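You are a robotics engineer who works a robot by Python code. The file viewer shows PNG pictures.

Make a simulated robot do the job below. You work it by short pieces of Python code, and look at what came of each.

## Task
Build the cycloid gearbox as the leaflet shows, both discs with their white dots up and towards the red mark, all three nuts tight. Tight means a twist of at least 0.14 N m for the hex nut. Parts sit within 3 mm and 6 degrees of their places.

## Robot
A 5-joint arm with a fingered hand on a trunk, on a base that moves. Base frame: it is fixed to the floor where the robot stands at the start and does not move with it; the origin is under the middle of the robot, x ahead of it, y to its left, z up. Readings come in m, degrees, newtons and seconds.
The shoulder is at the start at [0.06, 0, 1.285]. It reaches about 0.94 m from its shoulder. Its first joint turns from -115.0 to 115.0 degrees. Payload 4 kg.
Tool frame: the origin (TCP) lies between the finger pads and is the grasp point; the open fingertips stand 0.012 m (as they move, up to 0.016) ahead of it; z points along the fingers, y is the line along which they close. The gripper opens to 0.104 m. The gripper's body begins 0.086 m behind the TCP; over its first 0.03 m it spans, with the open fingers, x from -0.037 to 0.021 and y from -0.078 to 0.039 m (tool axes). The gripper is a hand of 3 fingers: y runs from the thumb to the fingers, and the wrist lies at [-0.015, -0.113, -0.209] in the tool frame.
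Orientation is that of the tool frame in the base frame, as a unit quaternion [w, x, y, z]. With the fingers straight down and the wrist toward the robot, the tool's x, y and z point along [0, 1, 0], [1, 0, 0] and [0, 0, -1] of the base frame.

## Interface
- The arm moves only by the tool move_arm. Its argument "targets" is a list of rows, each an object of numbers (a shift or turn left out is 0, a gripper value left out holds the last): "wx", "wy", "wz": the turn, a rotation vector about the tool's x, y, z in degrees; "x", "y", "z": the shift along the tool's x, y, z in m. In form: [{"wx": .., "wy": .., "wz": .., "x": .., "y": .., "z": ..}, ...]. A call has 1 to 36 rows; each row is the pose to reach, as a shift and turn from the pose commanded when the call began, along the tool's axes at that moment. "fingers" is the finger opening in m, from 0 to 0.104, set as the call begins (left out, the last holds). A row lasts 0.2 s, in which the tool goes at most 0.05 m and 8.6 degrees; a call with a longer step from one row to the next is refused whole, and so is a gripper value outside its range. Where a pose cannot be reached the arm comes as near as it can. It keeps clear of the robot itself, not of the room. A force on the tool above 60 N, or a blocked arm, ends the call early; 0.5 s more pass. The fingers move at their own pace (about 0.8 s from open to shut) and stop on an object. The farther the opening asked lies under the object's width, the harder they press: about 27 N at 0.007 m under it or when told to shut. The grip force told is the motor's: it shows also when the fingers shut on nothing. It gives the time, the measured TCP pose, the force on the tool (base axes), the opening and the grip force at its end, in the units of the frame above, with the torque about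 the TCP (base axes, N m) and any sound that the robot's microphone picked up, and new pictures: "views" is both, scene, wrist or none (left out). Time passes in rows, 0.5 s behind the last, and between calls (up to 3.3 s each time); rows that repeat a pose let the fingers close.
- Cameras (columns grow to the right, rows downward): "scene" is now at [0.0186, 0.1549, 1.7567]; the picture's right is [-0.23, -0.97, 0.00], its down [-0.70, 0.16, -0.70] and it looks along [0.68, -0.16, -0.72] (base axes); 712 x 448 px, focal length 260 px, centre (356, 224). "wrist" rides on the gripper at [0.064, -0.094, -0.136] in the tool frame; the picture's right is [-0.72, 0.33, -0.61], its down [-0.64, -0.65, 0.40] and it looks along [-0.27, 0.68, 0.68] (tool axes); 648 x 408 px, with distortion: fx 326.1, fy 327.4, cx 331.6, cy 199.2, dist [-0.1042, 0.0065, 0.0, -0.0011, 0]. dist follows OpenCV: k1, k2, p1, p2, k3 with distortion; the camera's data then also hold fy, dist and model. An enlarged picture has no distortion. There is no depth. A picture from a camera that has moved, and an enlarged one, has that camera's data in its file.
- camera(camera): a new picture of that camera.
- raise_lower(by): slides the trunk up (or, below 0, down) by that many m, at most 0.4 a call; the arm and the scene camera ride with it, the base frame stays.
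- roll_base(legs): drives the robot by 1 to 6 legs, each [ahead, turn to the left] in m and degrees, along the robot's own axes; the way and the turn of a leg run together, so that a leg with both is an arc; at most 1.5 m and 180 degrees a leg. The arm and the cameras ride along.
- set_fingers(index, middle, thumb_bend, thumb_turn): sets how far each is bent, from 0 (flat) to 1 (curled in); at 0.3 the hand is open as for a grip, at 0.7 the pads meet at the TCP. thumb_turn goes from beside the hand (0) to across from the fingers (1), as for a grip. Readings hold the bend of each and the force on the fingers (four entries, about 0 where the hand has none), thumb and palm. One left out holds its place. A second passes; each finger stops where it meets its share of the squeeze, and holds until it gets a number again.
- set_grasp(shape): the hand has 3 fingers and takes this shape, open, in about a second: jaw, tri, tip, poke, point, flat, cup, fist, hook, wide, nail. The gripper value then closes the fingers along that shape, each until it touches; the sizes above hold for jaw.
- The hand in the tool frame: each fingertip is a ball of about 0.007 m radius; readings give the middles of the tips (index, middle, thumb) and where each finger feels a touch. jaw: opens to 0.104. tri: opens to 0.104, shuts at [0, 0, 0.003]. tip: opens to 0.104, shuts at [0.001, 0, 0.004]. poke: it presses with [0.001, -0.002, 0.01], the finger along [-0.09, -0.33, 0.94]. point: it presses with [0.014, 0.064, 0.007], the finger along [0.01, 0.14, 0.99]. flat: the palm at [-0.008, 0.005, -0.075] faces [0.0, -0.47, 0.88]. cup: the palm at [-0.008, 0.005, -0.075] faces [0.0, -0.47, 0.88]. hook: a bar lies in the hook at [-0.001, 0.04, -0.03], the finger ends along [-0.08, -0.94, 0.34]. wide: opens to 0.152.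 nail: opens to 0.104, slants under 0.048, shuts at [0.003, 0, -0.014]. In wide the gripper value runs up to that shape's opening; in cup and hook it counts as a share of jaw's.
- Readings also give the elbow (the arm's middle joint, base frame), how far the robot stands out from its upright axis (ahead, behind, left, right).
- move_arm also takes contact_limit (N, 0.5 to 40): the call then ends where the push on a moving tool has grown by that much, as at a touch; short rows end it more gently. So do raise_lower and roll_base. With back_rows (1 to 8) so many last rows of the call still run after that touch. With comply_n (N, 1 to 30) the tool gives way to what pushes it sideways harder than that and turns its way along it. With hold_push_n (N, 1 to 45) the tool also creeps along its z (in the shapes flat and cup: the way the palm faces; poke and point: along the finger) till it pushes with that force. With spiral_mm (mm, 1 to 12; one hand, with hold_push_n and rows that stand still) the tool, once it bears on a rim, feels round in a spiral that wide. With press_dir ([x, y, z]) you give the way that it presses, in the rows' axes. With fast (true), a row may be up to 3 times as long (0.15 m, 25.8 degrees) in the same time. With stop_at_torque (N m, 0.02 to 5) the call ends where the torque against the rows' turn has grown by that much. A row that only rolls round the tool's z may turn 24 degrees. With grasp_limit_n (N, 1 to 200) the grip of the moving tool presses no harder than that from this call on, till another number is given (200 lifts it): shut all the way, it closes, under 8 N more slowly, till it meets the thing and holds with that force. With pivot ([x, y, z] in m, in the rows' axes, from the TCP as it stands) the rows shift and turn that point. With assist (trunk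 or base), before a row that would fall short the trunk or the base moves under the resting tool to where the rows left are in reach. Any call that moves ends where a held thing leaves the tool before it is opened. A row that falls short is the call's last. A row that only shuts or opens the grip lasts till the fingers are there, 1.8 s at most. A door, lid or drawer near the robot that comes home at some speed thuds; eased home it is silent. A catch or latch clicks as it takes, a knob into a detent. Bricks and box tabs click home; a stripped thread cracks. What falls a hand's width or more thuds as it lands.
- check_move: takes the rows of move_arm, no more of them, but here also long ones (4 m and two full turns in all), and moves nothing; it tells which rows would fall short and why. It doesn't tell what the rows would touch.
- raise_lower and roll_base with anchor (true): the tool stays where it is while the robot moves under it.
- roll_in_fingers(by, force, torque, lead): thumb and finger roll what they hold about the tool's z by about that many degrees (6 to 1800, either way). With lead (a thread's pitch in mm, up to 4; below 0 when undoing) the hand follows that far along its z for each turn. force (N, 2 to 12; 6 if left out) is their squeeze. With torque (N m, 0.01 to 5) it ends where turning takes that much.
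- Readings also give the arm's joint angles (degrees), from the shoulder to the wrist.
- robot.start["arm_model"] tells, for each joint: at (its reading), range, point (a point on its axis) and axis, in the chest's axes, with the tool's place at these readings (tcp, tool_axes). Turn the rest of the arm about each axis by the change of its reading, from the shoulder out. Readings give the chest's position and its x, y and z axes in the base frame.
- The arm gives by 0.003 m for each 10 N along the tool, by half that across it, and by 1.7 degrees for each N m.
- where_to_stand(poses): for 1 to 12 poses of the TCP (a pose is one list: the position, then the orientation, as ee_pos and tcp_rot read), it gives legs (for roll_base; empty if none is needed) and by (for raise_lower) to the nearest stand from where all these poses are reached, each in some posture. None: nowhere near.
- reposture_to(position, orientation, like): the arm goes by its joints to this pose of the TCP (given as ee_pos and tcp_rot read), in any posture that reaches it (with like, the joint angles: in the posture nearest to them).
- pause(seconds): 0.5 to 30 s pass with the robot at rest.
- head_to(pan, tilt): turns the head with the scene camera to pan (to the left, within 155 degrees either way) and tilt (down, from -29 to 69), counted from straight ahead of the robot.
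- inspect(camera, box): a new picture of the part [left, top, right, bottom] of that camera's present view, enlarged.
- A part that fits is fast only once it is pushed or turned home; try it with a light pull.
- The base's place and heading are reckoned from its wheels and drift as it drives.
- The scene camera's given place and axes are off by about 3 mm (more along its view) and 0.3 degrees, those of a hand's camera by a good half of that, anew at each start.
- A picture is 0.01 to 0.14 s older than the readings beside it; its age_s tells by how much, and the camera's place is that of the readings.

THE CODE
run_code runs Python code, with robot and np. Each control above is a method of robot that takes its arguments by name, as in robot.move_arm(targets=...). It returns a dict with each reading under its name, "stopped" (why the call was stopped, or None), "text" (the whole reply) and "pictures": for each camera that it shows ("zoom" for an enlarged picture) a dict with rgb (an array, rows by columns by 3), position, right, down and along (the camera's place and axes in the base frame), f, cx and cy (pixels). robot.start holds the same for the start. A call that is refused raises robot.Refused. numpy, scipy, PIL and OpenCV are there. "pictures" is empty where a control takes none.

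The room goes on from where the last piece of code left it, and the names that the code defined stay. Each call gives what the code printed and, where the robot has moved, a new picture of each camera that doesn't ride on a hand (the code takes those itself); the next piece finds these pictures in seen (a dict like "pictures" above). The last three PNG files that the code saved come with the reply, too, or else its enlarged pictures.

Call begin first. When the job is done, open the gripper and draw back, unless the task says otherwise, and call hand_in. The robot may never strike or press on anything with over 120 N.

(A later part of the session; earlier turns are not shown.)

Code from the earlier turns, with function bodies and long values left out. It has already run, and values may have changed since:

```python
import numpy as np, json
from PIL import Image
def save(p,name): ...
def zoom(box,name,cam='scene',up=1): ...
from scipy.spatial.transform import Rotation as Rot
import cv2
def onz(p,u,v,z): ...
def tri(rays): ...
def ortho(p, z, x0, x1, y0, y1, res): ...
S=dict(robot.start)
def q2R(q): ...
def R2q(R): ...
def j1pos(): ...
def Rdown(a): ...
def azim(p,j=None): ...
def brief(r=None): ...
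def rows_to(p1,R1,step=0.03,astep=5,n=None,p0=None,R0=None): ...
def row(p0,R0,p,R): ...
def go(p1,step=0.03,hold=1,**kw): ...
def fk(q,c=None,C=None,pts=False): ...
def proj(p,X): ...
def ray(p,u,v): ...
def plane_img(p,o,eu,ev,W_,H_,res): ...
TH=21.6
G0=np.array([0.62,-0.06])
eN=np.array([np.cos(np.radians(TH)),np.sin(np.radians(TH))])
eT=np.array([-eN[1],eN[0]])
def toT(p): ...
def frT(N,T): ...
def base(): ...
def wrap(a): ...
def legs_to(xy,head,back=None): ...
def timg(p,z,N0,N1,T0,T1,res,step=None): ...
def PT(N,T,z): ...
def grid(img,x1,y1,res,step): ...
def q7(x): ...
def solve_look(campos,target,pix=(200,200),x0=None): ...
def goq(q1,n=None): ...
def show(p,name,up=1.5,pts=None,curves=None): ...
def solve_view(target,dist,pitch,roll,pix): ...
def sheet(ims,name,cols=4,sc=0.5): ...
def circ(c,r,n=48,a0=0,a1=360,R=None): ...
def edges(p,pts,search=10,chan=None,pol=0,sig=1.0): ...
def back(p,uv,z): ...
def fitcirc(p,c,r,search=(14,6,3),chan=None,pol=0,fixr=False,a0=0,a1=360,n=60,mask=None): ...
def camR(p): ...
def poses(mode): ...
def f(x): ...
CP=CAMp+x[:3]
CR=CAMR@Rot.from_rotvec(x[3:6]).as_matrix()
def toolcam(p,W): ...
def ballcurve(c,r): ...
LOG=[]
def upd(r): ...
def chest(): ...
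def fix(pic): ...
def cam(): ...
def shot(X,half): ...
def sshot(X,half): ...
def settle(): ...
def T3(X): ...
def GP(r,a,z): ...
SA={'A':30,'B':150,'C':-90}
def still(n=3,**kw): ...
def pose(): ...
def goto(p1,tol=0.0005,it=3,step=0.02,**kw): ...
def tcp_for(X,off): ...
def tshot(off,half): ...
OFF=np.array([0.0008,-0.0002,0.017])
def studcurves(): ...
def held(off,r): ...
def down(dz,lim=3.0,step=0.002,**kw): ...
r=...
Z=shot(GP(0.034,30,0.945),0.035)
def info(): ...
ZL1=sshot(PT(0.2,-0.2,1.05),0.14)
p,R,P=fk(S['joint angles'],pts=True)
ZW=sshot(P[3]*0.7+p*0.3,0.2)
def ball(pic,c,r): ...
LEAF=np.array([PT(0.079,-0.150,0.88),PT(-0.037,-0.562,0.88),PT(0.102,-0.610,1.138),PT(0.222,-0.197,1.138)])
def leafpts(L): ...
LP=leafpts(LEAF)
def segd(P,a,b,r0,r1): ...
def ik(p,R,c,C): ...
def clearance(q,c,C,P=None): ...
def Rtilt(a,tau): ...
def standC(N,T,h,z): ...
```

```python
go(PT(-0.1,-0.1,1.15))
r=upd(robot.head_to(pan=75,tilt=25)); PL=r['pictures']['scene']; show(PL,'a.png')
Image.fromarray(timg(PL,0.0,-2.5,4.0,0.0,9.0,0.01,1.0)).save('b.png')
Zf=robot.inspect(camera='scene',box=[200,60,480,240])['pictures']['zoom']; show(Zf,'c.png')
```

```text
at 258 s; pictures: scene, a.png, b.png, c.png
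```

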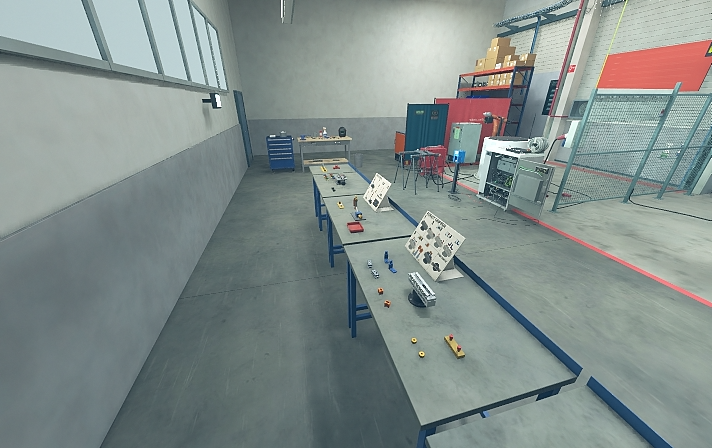

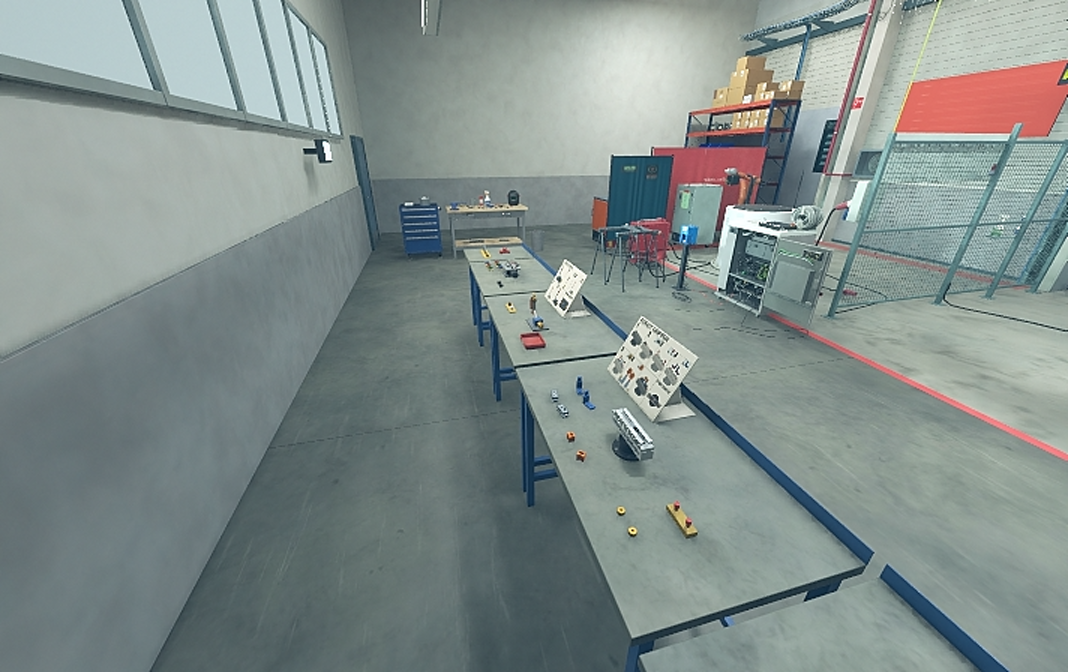

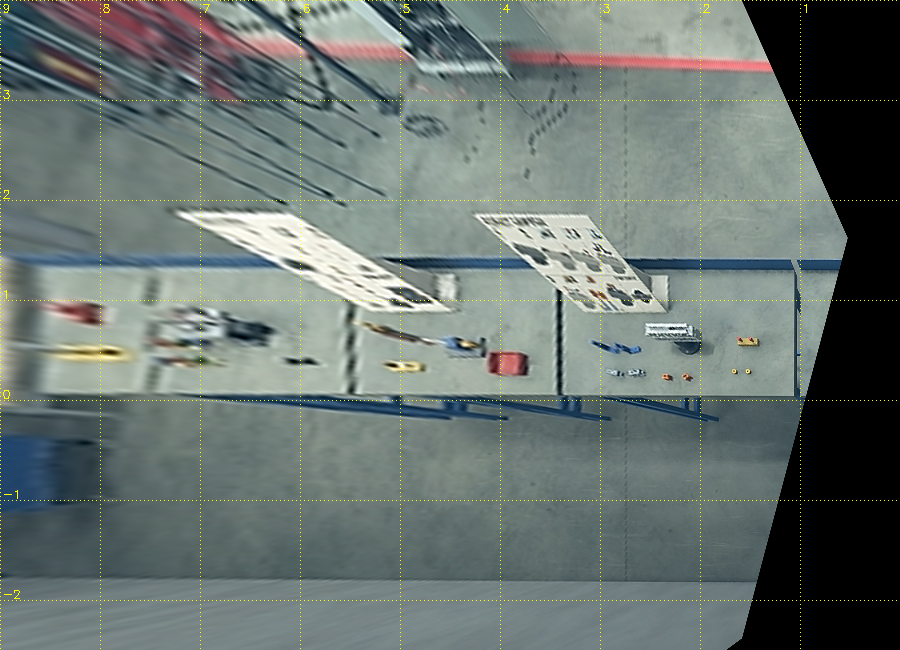

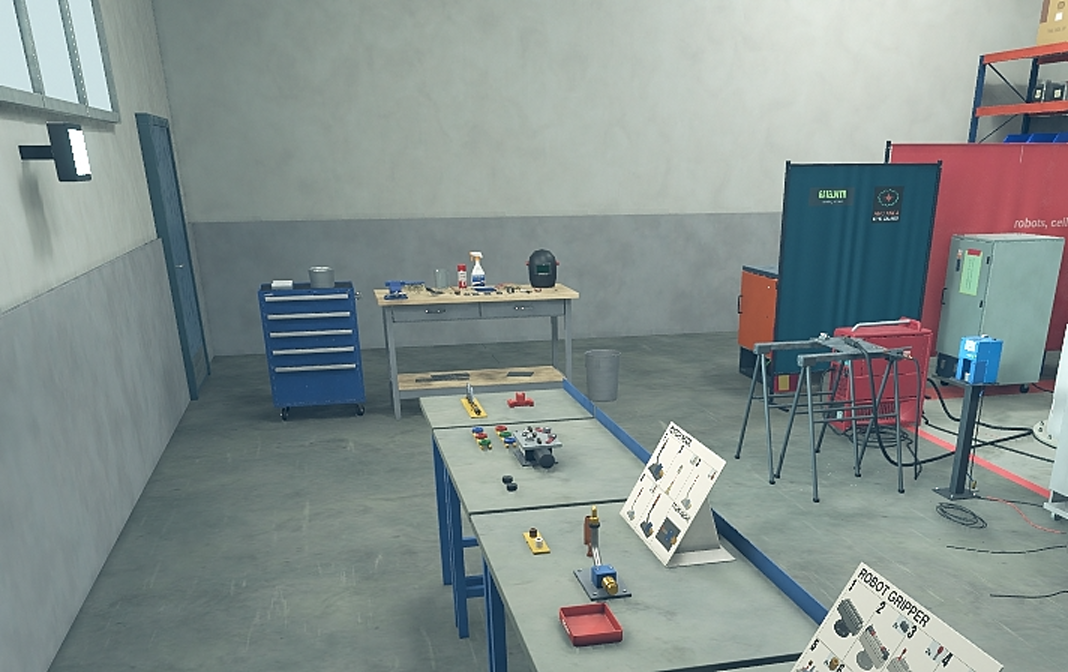

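```python
def toolpic(Z):
    q={k:v for k,v in Z.items() if isinstance(k,str)}; q.update(position=CP,right=CR[:,0],down=CR[:,1],along=CR[:,2]); return q
ims=[]
for sh,o in (('nail',0.024),('tip',0.042),('tip',0.026)):
    upd(robot.set_grasp(shape=sh)); still(4,fingers=o); print(S['fingertips'])
    Z=toolpic(robot.inspect(camera='wrist',box=[200,110,560,408])['pictures']['zoom'])
    im=plane_img(Z,[0.001,-0.08,-0.09],[0,1,0],[0,0,1],400,275,0.0004)
    for k in range(0,400,25): im[::3,k]=(255,255,0); cv2.putText(im,'%d'%(-80+k*0.4),(k+1,10),0,0.3,(255,255,0))
    for k in range(0,275,25): im[k,::3]=(255,255,0); cv2.putText(im,'%d'%(-90+k*0.4),(2,k-2),0,0.3,(255,255,0))
    ims.append(im)
sheet(ims,'a.png',cols=2,sc=1.6)
```

```text
[[0.003, 0.0196, -0.0143], [-0.0089, -0.0044, -0.0464], [0.0023, -0.0204, -0.015]]
[[0.0, 0.0279, 0.004], [-0.0089, -0.0044, -0.0464], [-0.0004, -0.0294, 0.0033]]
[[0.0001, 0.0205, 0.0034], [-0.0089, -0.0044, -0.0464], [0.0004, -0.0214, 0.0031]]
at 268 s; pictures: scene, a.png
```

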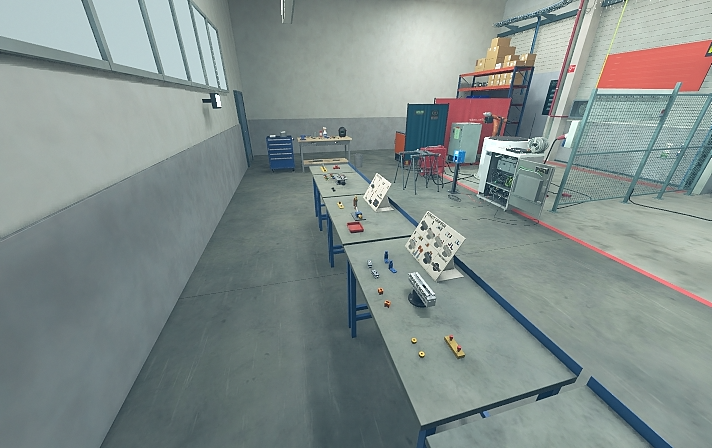

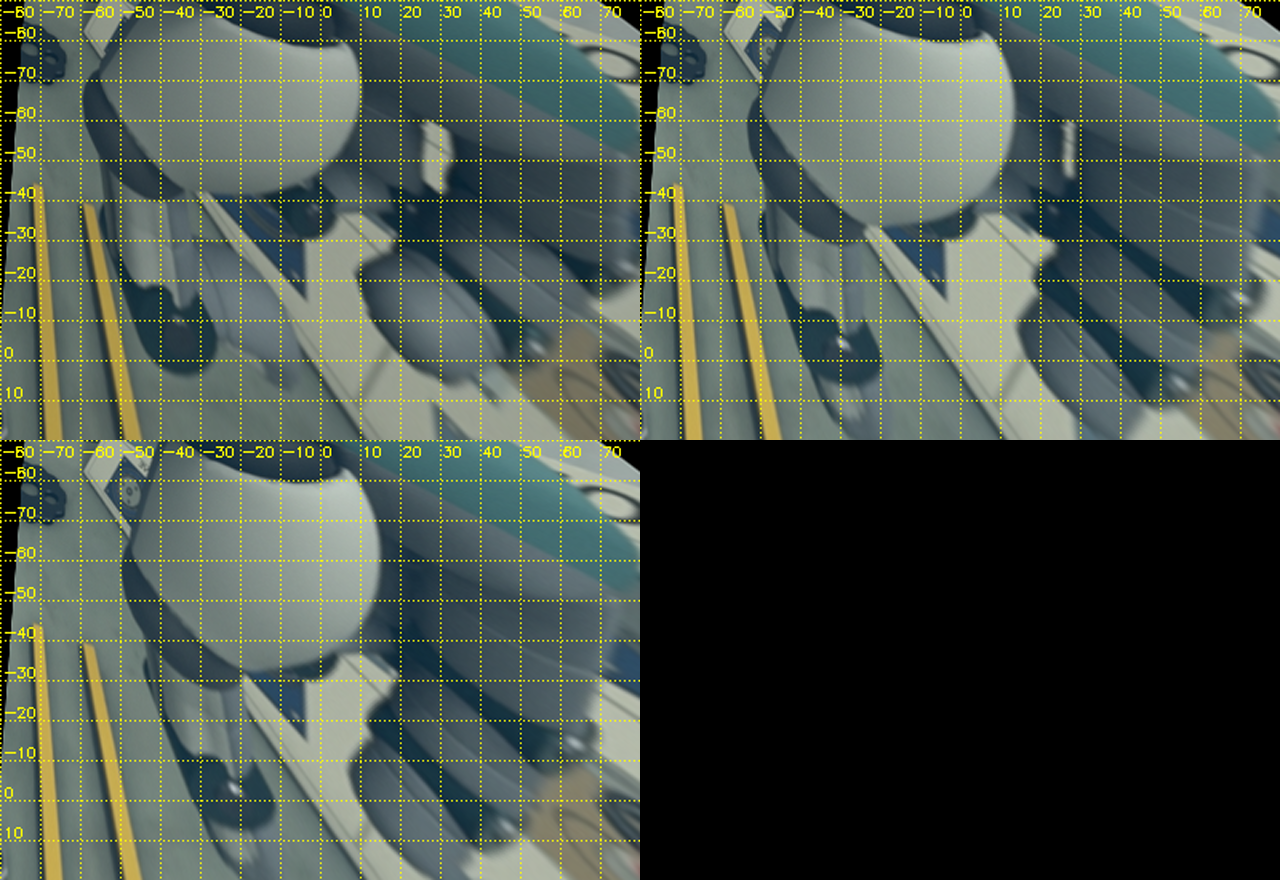

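```python
upd(robot.raise_lower(by=0.1))
go(PT(-0.07,-0.1,1.22)); info(); print(S['stands out'])
upd(robot.head_to(pan=0,tilt=40))
r=upd(robot.roll_base(legs=[[-0.42,0],[0,90],[1.4,0],[1.4,0]])); print(toT(base()[0]),base()[1]-TH,S['stopped'],S['robot x, y, heading'])
def floor_map(pic,name,N0,N1,T0,T1,res=0.006,z=0.0): Image.fromarray(timg(pic,z,N0,N1,T0,T1,res,0.5)).save(name)
r=upd(robot.head_to(pan=-20,tilt=35)); floor_map(r['pictures']['scene'],'a.png',-2,3,2.5,8)
```

```text
t270 TCP [-0.0702 -0.1009  1.2202] yawT -16.05 tilt [0.07 0.16] F [-0.3, -0.3, 0.6] T [0.0, 0.0, 0.05] op 0.0242 gf 0.1 ff [0.0, 0.1, 0.1, 0.1, 0.0, 0.0] | 
[0.524, 0.286, 0.326, 0.326]
[-0.98242772  2.74706427] 90.25779880917324 None [-1.3052, 2.1341, 111.8]
at 293 s; pictures: scene, a.png
```

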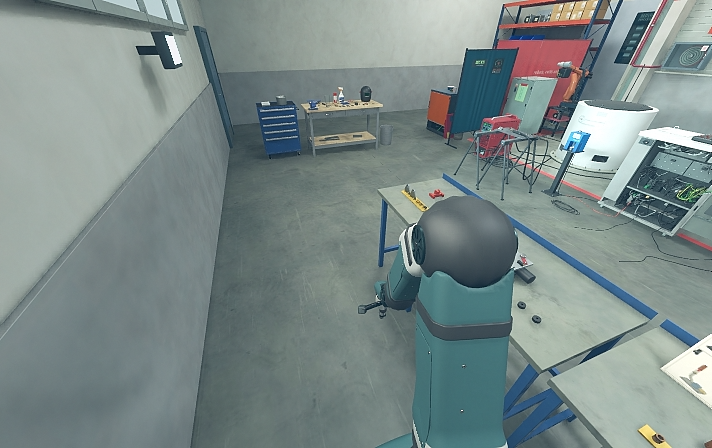

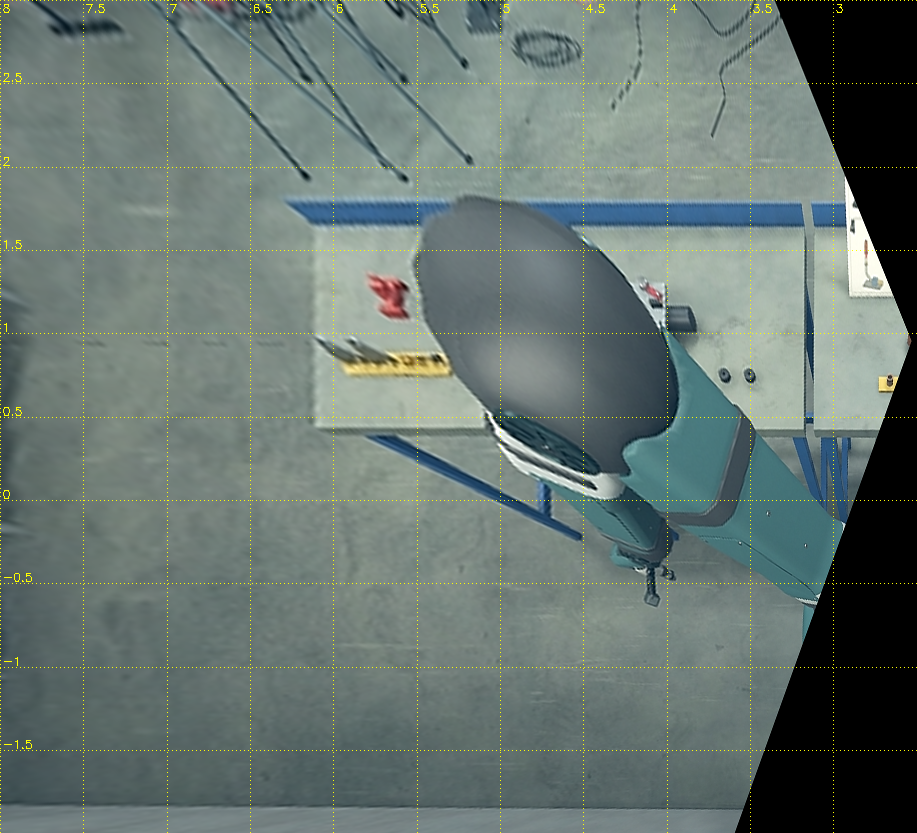

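```python
upd(robot.head_to(pan=0,tilt=40))
r=upd(robot.roll_base(legs=[[1.3,0],[1.25,0],[0,-90],[1.05,0],[1.0,0]])); print(toT(base()[0]),base()[1]-TH,S['stopped'])
r=upd(robot.head_to(pan=-90,tilt=40)); floor_map(r['pictures']['scene'],'a.png',-1,3,0,6)
```

```text
[1.116795   5.14056917] -4.975391756677187 None
at 322 s; pictures: scene, a.png
```

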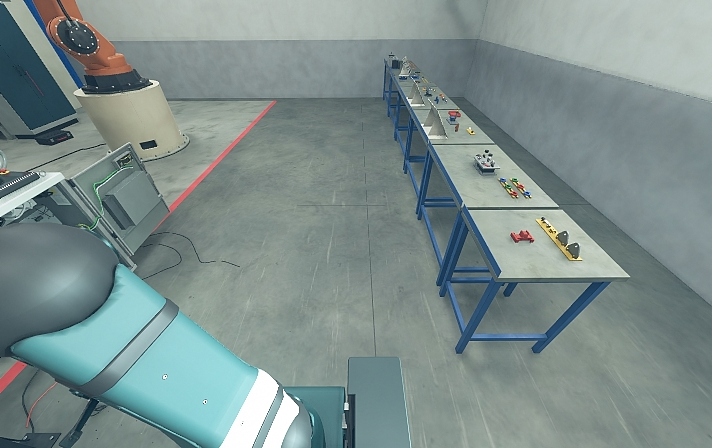

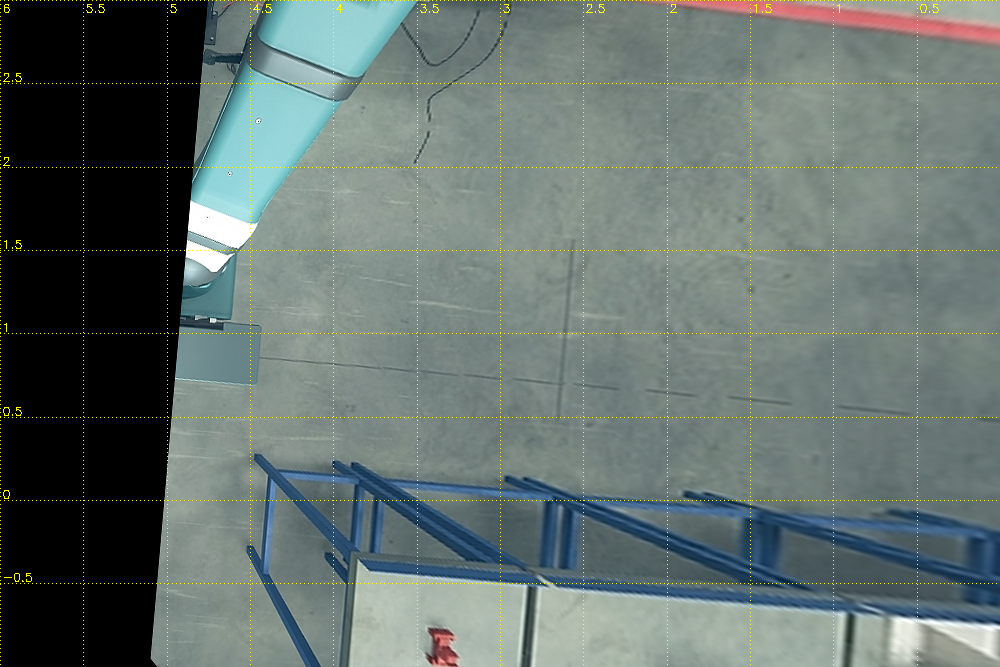

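```python
def setframe(th,P,NT):
    global TH,G0,eN,eT
    TH=th; eN=np.array([np.cos(np.radians(TH)),np.sin(np.radians(TH))]); eT=np.array([-eN[1],eN[0]]); G0=np.array(P[:2])-NT[0]*eN-NT[1]*eT
setframe(TH-4.9,frT(0.26,4.46),(0.335,4.52)); print(toT(base()[0]),base()[1]-TH)
upd(robot.head_to(pan=-10,tilt=40))
h=base()[1]-TH
r=upd(robot.roll_base(legs=[[0,float(-90-h)],[1.3,0],[1.3,0]])); print(toT(base()[0]),base()[1]-TH,S['stopped'])
go(j1pos()*[1,1,0]+np.r_[frT(0.42,-0.1)-G0,1.22])
r=upd(robot.head_to(pan=-30,tilt=45)); floor_map(r['pictures']['scene'],'a.png',-1,2,-1.5,3,res=0.005,z=0.88)
```

```text
[1.13103919 5.27121879] -0.09350106626663646
[0.98151707 2.68103819] -93.86170108166138 None
at 343 s; pictures: scene, a.png
```

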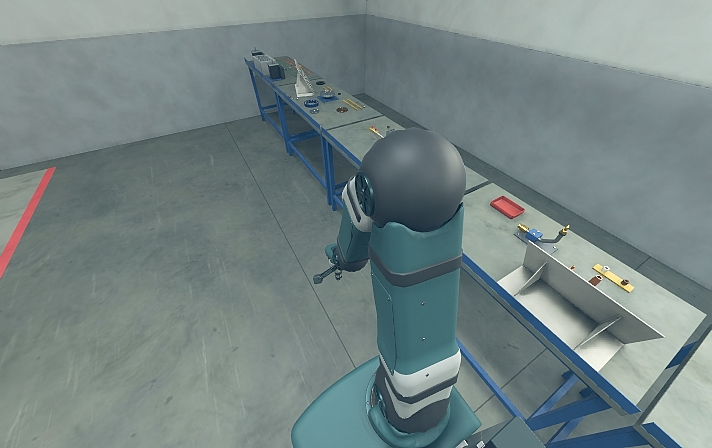

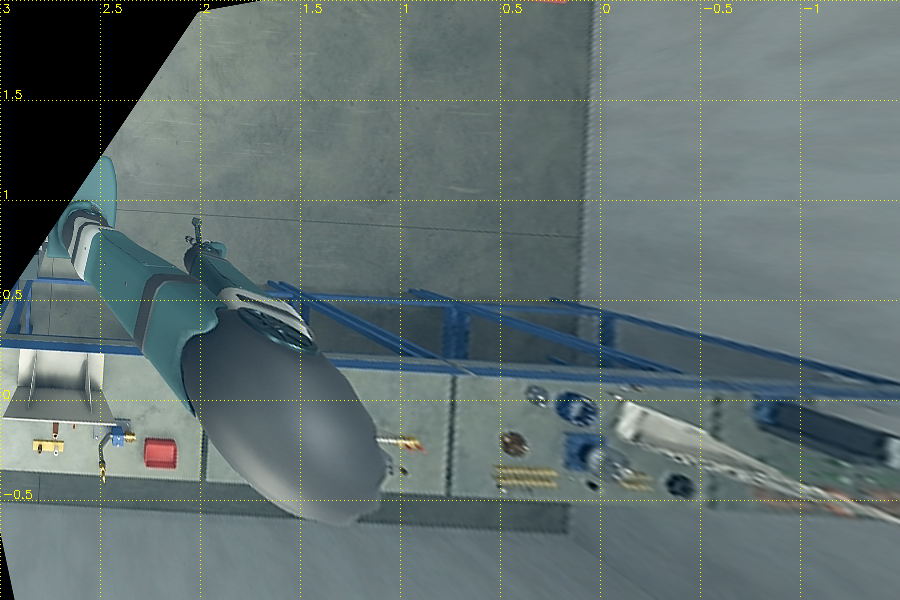

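```python
print(S['text']); print(LOG[-2]); print(LOG[-3]); info(); print(toT(j1pos()))
```

```text
clock: 343.2
ee_pos: [0.4206, 2.1644, 1.2216]
tcp_rot: [-0.002, 1.0, 0.031, -0.001]
wrist_force: [-0.4, 0.7, 0.9]
torque: [-0.02, 0.02, 0.04]
opening: 0.0242
grasp_force: 0.1
shape: tip
bend: [0.59, 0.93, 0.61, 1.0]
finger forces: [0.0, 0.1, 0.0, 0.1, 0.0, 0.0]
fingertips: [[0.0001, 0.0205, 0.0034], [-0.0089, -0.0044, -0.0464], [0.0004, -0.0214, 0.0031]]
joint angles: [9.4, 10.6, 0.0, 146.6, 0.0, -14.1, -0.1]
elbow: [0.3855, 2.4465, 1.7443]
trunk travel left (down, up): [-0.929, 0.061]
robot x, y, heading: [0.3684, 2.6031, -77.2]
stands out: [0.487, 0.286, 0.326, 0.326]
chest position: [0.3694, 2.6048, 1.4158]
chest axes: [[0.2219, -0.9751, 0.0], [0.9751, 0.2219, -0.0001], [0.0001, 0.0, 1.0]]
head pan, tilt: [-30.0, 45.0]
{'clock': 342.0, 'joint angles': [9.4, 10.6, 0.0, 146.7, 0.0, -14.2, -0.1], 'chest position': [0.3692, 2.6045, 1.4158], 'chest axes': [[0.2218, -0.9751, -0.0002], [0.9751, 0.2218, 0.0001], [-0.0001, -0.0002, 1.0]], 'ee_pos': [0.4207, 2.1643, 1.22], 'tcp_rot': [-0.001, 1.0, 0.031, -0.001], 'wrist_force': [0.0, -0.7, 0.3], 'torque': [0.01, 0.03, 0.01], 'robot x, y, heading': [0.3684, 2.6031, -77.2]}
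{'clock': 340.8, 'joint angles': [16.2, 15.9, 0.0, 138.3, 0.0, -11.2, 0.2], 'chest position': [0.3676, 2.6069, 1.4163], 'chest axes': [[0.2222, -0.975, 0.0008], [0.975, 0.2222, -0.0001], [-0.0001, 0.0008, 1.0]], 'ee_pos': [0.3717, 2.115, 1.2216], 'tcp_rot': [0.001, 1.0, -0.031, 0.001], 'wrist_force': [-0.2, -0.2, -0.6], 'torque': [0.0, 0.02, 0.03], 'robot x, y, heading': [0.3684, 2.603, -77.2]}
t343 TCP [0.9049 2.2416 1.2211] yawT -103.19 tilt [-0.07 -0.15] F [-0.4, 0.7, 0.9] T [-0.02, 0.02, 0.04] op 0.0242 gf 0.1 ff [0.0, 0.1, 0.0, 0.1, 0.0, 0.0] | 
[0.97857795 2.61864701]
at 343 s; pictures: none, as the robot has not moved
```

```python
setframe(TH-3.9,frT(-0.245,0.08),(0,0)); print(toT(base()[0]),base()[1]-TH)
def swing(az,rad,z,**kw):
    """az: degrees left of the robot's heading, about the first joint"""
    p0,R0=pose(); j=j1pos(); h=base()[1]; d=p0[:2]-j[:2]; a0=wrap(np.degrees(np.arctan2(d[1],d[0]))-h); r0=np.linalg.norm(d)
    n=int(max(1,np.ceil(abs(az-a0)/3.5),np.ceil(np.hypot(rad-r0,z-p0[2])/0.025))); n1=min(n,34); rows=[]
    for k in range(1,n1+1):
        t=k/n; a=np.radians(h+a0+(az-a0)*t); r_=r0+(rad-r0)*t; p=np.array([j[0]+r_*np.cos(a),j[1]+r_*np.sin(a),p0[2]+(z-p0[2])*t]); rows.append(row(p0,R0,p,Rdown(azim(p))))
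    r=upd(robot.move_arm(targets=rows+[rows[-1]],**kw))
    return swing(az,rad,z) if n1<n and not r['stopped'] else r
swing(0,0.48,1.25)
r=upd(robot.roll_base(legs=[[1.1,0],[1.1,0]])); print(toT(base()[0]),base()[1]-TH,S['stopped'])
swing(45,0.48,1.25)
r=upd(robot.head_to(pan=-70,tilt=45)); PS=r['pictures']['scene']
Image.fromarray(timg(PS,0.885,-0.5,0.6,-0.9,0.9,0.0016,0.1)).save('a.png')
```

```text
[1.04805645 2.67599022] -89.97973505269881
[0.98725913 0.50316363] -92.97689756309546 None
at 360 s; pictures: scene, a.png
```

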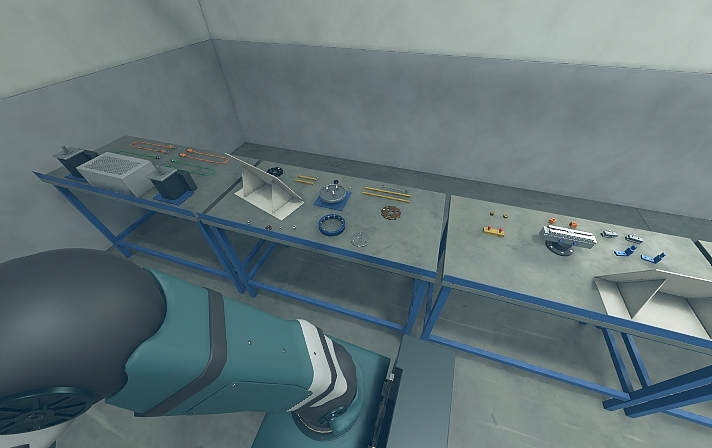

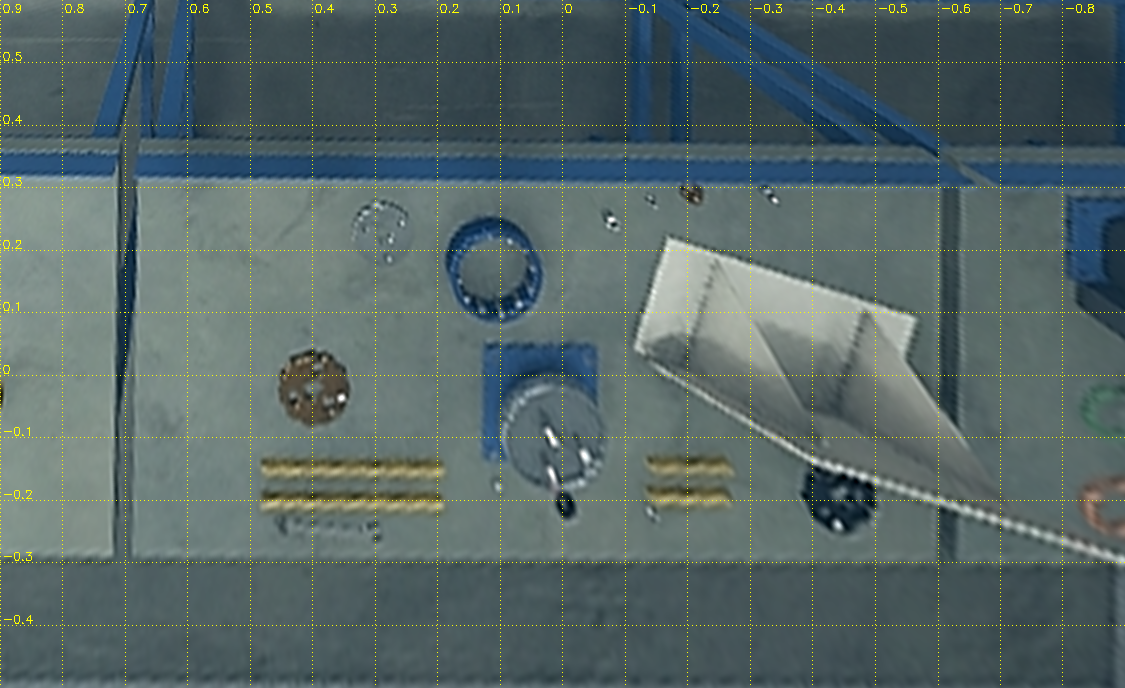

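```python
Zs=sshot(PT(0.15,-0.05,0.9),0.2); show(Zs,'a.png')
Image.fromarray(timg(Zs,0.888,-0.2,0.42,-0.42,0.3,0.0007,0.05)).save('b.png')
Image.fromarray(timg(PS,0.0,0.0,1.0,-0.9,0.9,0.002,0.1)).save('c.png')
```

```text
at 360 s; pictures: a.png, b.png, c.png
```

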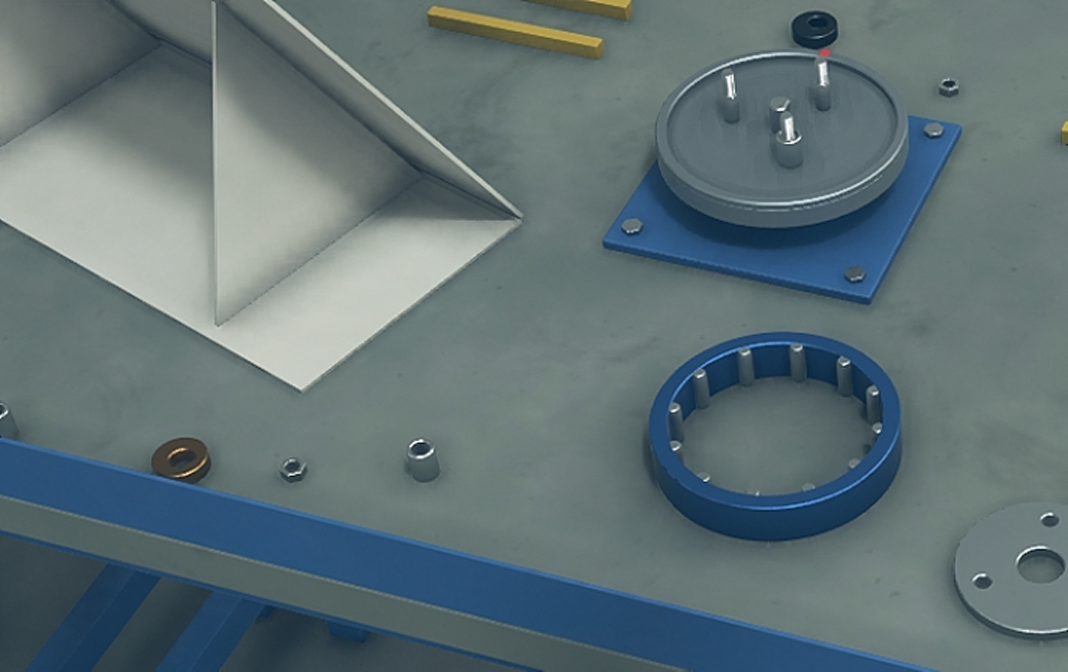

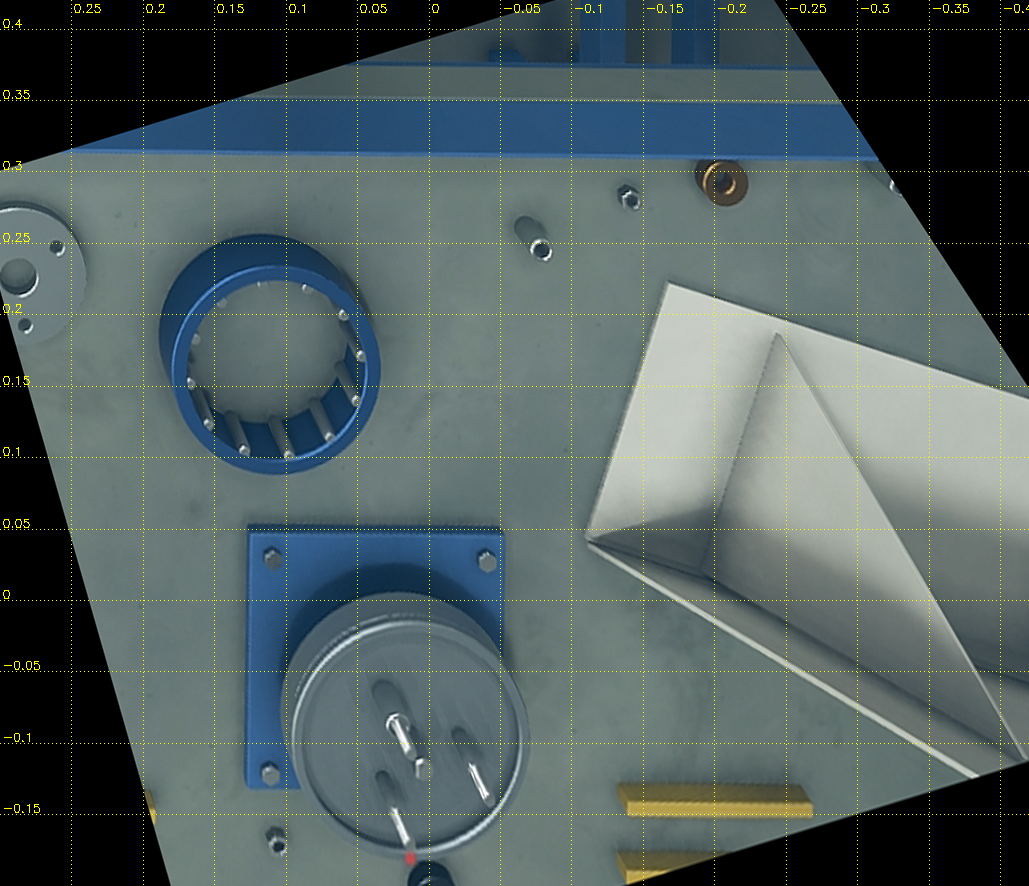

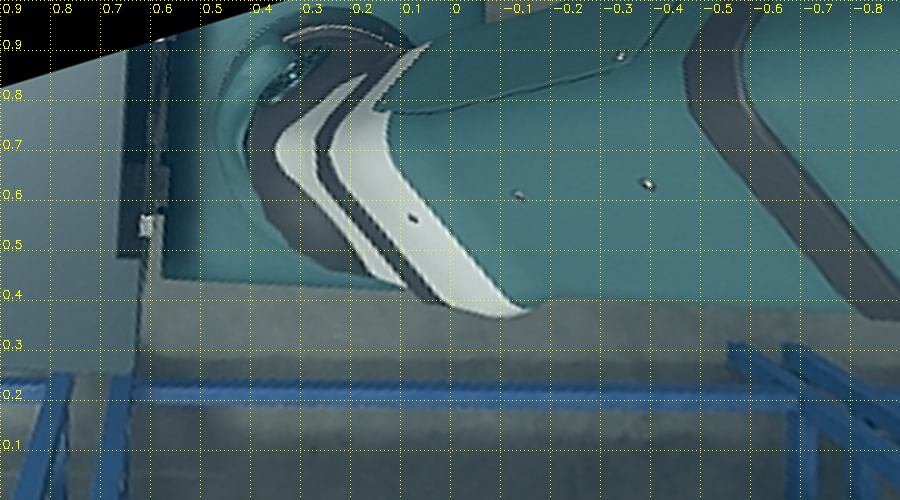

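```python
setframe(TH-0.7,frT(-0.04,0.0375),(0,0)); print(toT(base()[0]),base()[1]-TH)
def drive(N,T,h,back=None,**kw):
    L=legs_to(frT(N,T),TH+h,back); L=[l for l in L if abs(l[0])>1e-4 or abs(l[1])>0.05]
    r=upd(robot.roll_base(legs=L,**kw)); print('legs',np.round(L,3).tolist(),'-> base',toT(base()[0]).round(4),round(wrap(base()[1]-TH),2),r['stopped']); return r
drive(0.69,0.30,-90)
r=upd(robot.head_to(pan=-60,tilt=55)); PS=r['pictures']['scene']
Zs=sshot(PT(0.15,-0.1,0.9),0.25)
Image.fromarray(timg(Zs,0.888,-0.2,0.42,-0.42,0.3,0.0007,0.05)).save('b.png')
```

```text
[1.02083687 0.47750149] -92.25431778674893
legs [[0.0, -59.531], [0.375, 0.0], [0.0, 61.785]] -> base [0.685  0.3055] -89.04 None
at 369 s; pictures: scene, b.png
```

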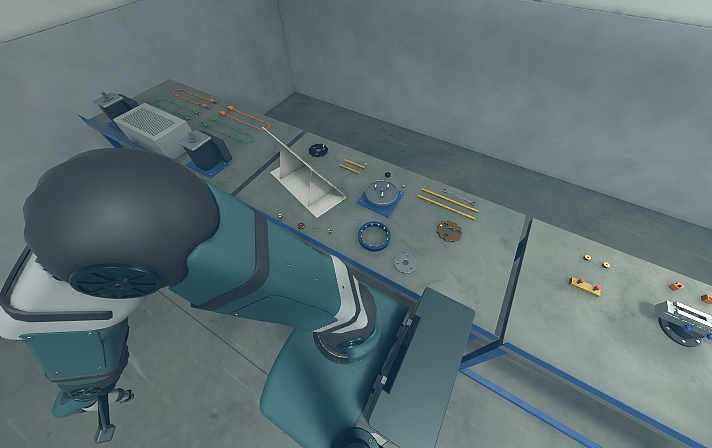

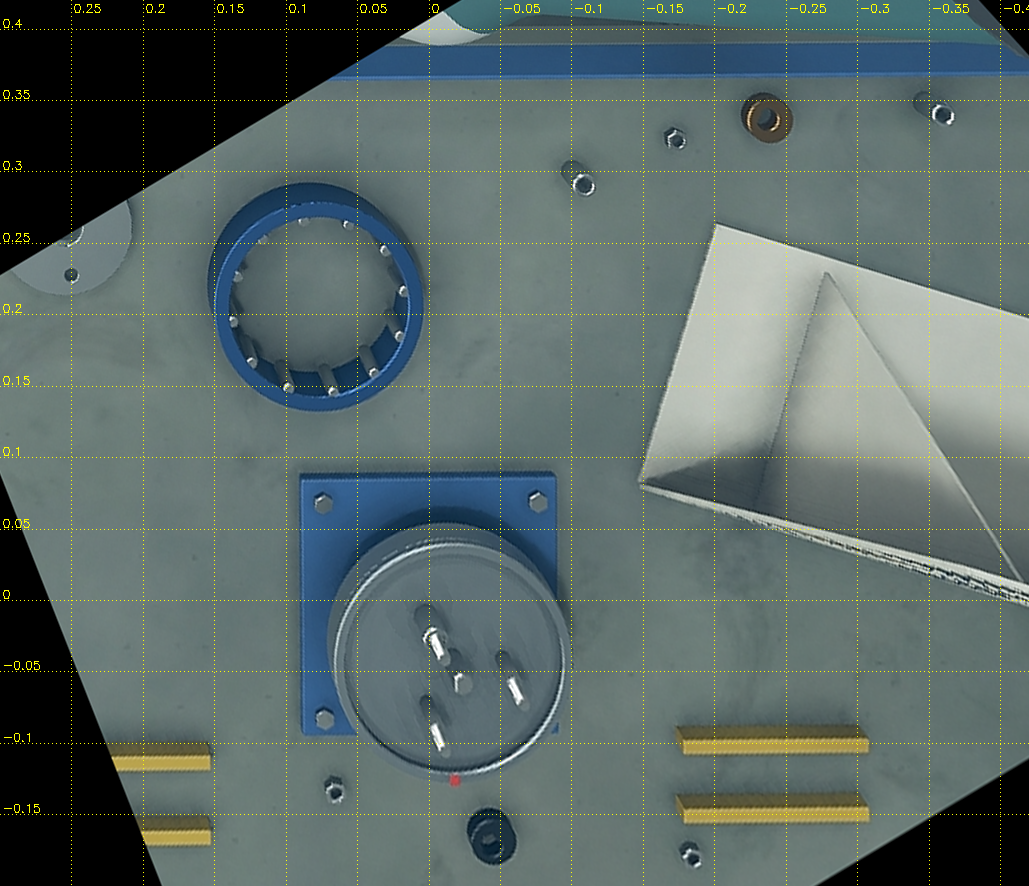

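```python
swing(-70,0.5,1.2); upd(robot.raise_lower(by=-0.1)); info()
LEAF_T=[(0.083,-0.147,0.88),(-0.033,-0.559,0.88),(0.106,-0.607,1.138),(0.226,-0.194,1.138)]
def leafclear(p,R=None):
    c,C=chest(); q=ik(np.array(p),Rdown(azim(p)) if R is None else R,c,C)
    if q is None: return 'out of reach'
    cl=clearance(q,c,C,leafpts(np.array([PT(*x) for x in LEAF_T]))); k=min(cl,key=cl.get); return k,round(cl[k],3),np.round(q).tolist()
for X in (PT(0.03,0.0,1.02),PT(0,-0.034,0.947),PT(0.298,-0.105,0.897),PT(0.343,-0.355,0.897),PT(0.335,-0.24,0.892)): print(leafclear(X))
go(PT(0.03,0.0,1.08)); go(PT(0.03,-0.0,1.01),hold=3); settle(); info()
GC=G0.copy(); GA=TH
Z=shot(PT(0,0,0.94),0.085); show(Z,'a.png',up=2,curves=studcurves()+[circ(GP(0,0,0.934),0.0795,n=100)])
```

```text
t378 TCP [0.219  0.0682 1.0997] yawT -160.93 tilt [0.05 0.12] F [-0.6, -0.2, 0.6] T [0.01, 0.01, 0.04] op 0.0242 gf 0.0 ff [0.0, 0.0, 0.0, 0.1, 0.1, 0.0] | 
('cam', np.float64(0.16), [72.0, 60.0, 0.0, 76.0, 0.0, 8.0, 0.0])
('cam', np.float64(0.118), [70.0, 75.0, 0.0, 56.0, 0.0, 11.0, 0.0])
('palm', np.float64(0.105), [50.0, 61.0, 0.0, 110.0, 0.0, -28.0, 0.0])
('wrist', np.float64(0.108), [32.0, 75.0, 0.0, 69.0, 0.0, -0.0, 0.0])
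('palm', np.float64(0.075), [38.0, 66.0, 0.0, 93.0, 0.0, -16.0, 0.0])
t382 TCP [ 0.0302 -0.0016  1.0097] yawT -160.60 tilt [ 0.03 -0.12] F [0.3, 0.1, -0.1] T [0.01, -0.01, 0.0] op 0.0242 gf 0.1 ff [0.0, 0.1, 0.0, 0.0, 0.0, 0.0] |
at 382 s; pictures: scene, a.png
```

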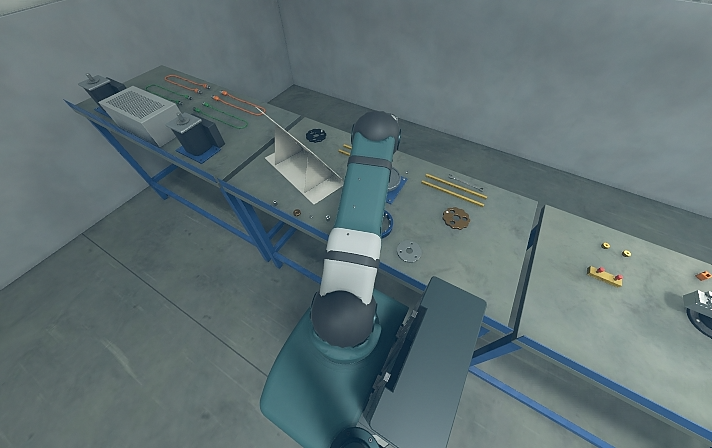

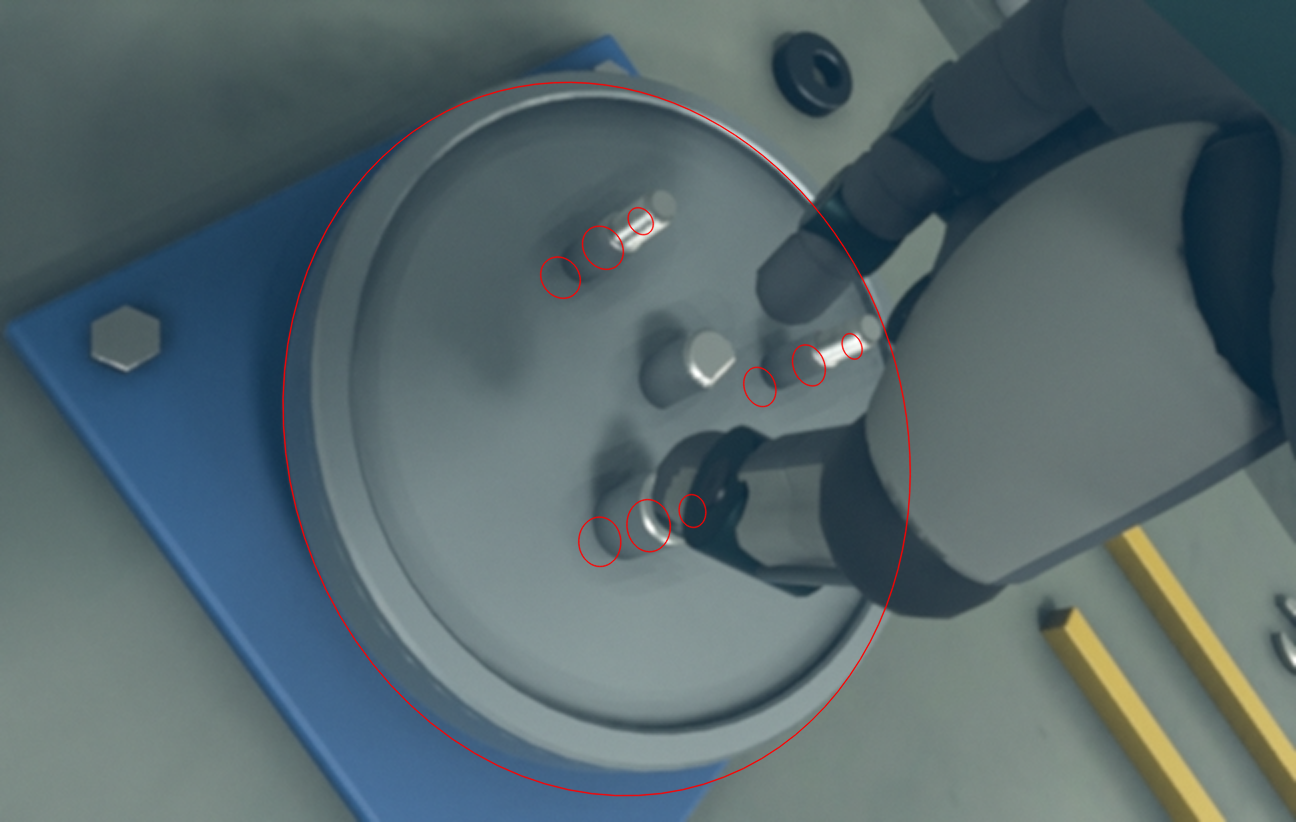

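```python
def setG(pts):
    """pts: dict stud->world point; refits table frame"""
    A=np.array([[0.034*np.cos(np.radians(SA[k])),0.034*np.sin(np.radians(SA[k]))] for k in pts]); B=np.array([pts[k][:2] for k in pts])
    a=A-A.mean(0); b=B-B.mean(0); th=np.degrees(np.arctan2((a[:,0]*b[:,1]-a[:,1]*b[:,0]).sum(),(a*b).sum()))
    sc=np.sqrt((b**2).sum()/(a**2).sum()); old=(G0.copy(),TH)
    setframe(th,B.mean(0),A.mean(0))
    global GC,GA
    GC=G0.copy();GA=TH
    print('shift mm',((G0-old[0])*1000).round(2),'dth %.2f'%wrap(TH-old[1]),'scale %.4f'%sc)
setG({'C':onz(Z,664/2,203/2,0.966),'B':onz(Z,871/2,329/2,0.966)})
go(PT(0.0,0.035,1.01),hold=3); settle()
Z=shot(PT(0,0,0.955),0.042)
pts={}
for k,a in SA.items():
    c,r_,e,_=fitcirc(Z,GP(0.034,a,0.966),0.0031,search=(8,4,3)); pts[k]=c; print(k,T3(c),round(r_,5),round(e,3))
show(Z,'a.png',up=2,curves=[circ(c,0.0031) for c in pts.values()])
```

```text
shift mm [-7.83 -1.79] dth -0.12 scale 1.0137
A [0.031  0.0171 0.966 ] 0.00376 0.067
B [-0.0292  0.0169  0.966 ] 0.00296 0.02
C [ 0.0018 -0.0339  0.966 ] 0.00371 0.171
at 384 s; pictures: scene, a.png
```

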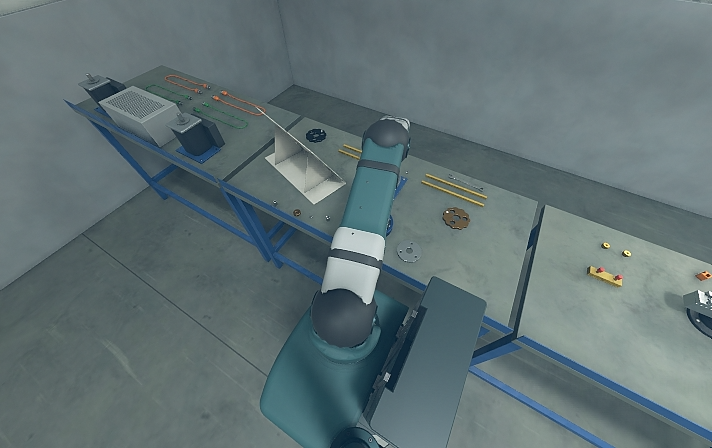

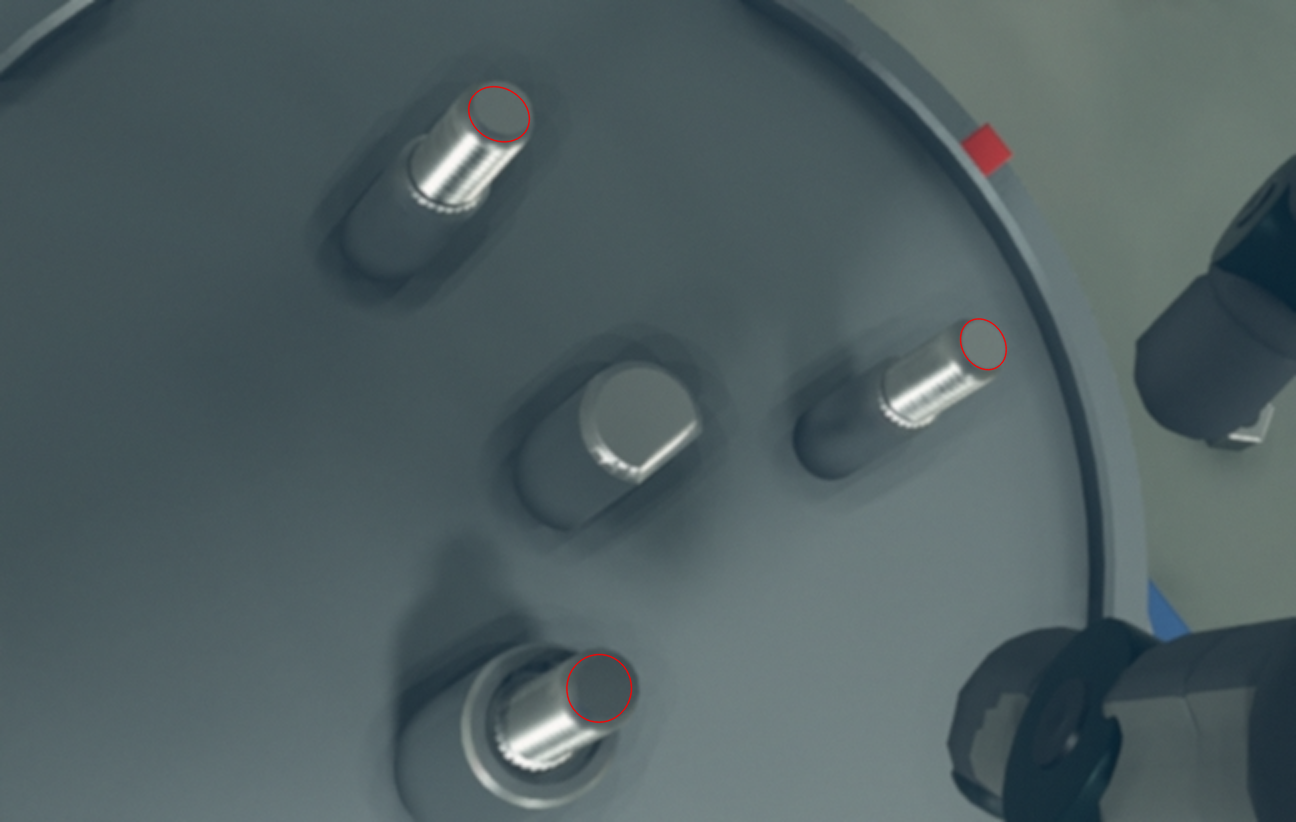

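```python
setG({'C':onz(Z,501/2,112/2,0.966),'B':onz(Z,983/2,344/2,0.966),'A':onz(Z,602/2,686/2,0.966)})
print('flat',T3(onz(Z,642/2,476/2,0.948)),T3(onz(Z,697/2,421/2,0.948)))
go(PT(0.05,0.0,1.04)); go(PT(0.30,-0.10,1.02),fingers=0.03); go(PT(0.305,-0.095,0.95),hold=3); settle(); info()
Z=shot(PT(0.303,-0.104,0.89),0.025); show(Z,'a.png',pts=[PT(0.303,-0.104,0.8997)]); show(cam(),'b.png')
```

```text
shift mm [1.02 0.17] dth 0.47 scale 1.0076
flat [0.0036 0.0047 0.948 ] [-0.0057  0.0038  0.948 ]
t389 TCP [ 0.3033 -0.0953  0.9502] yawT -140.79 tilt [-0.09  0.18] F [-0.9, 0.5, 0.5] T [0.01, 0.0, 0.01] op 0.0274 gf 0.1 ff [0.0, 0.0, 0.0, 0.0, 0.0, 0.1] |
at 389 s; pictures: scene, a.png, b.png
```

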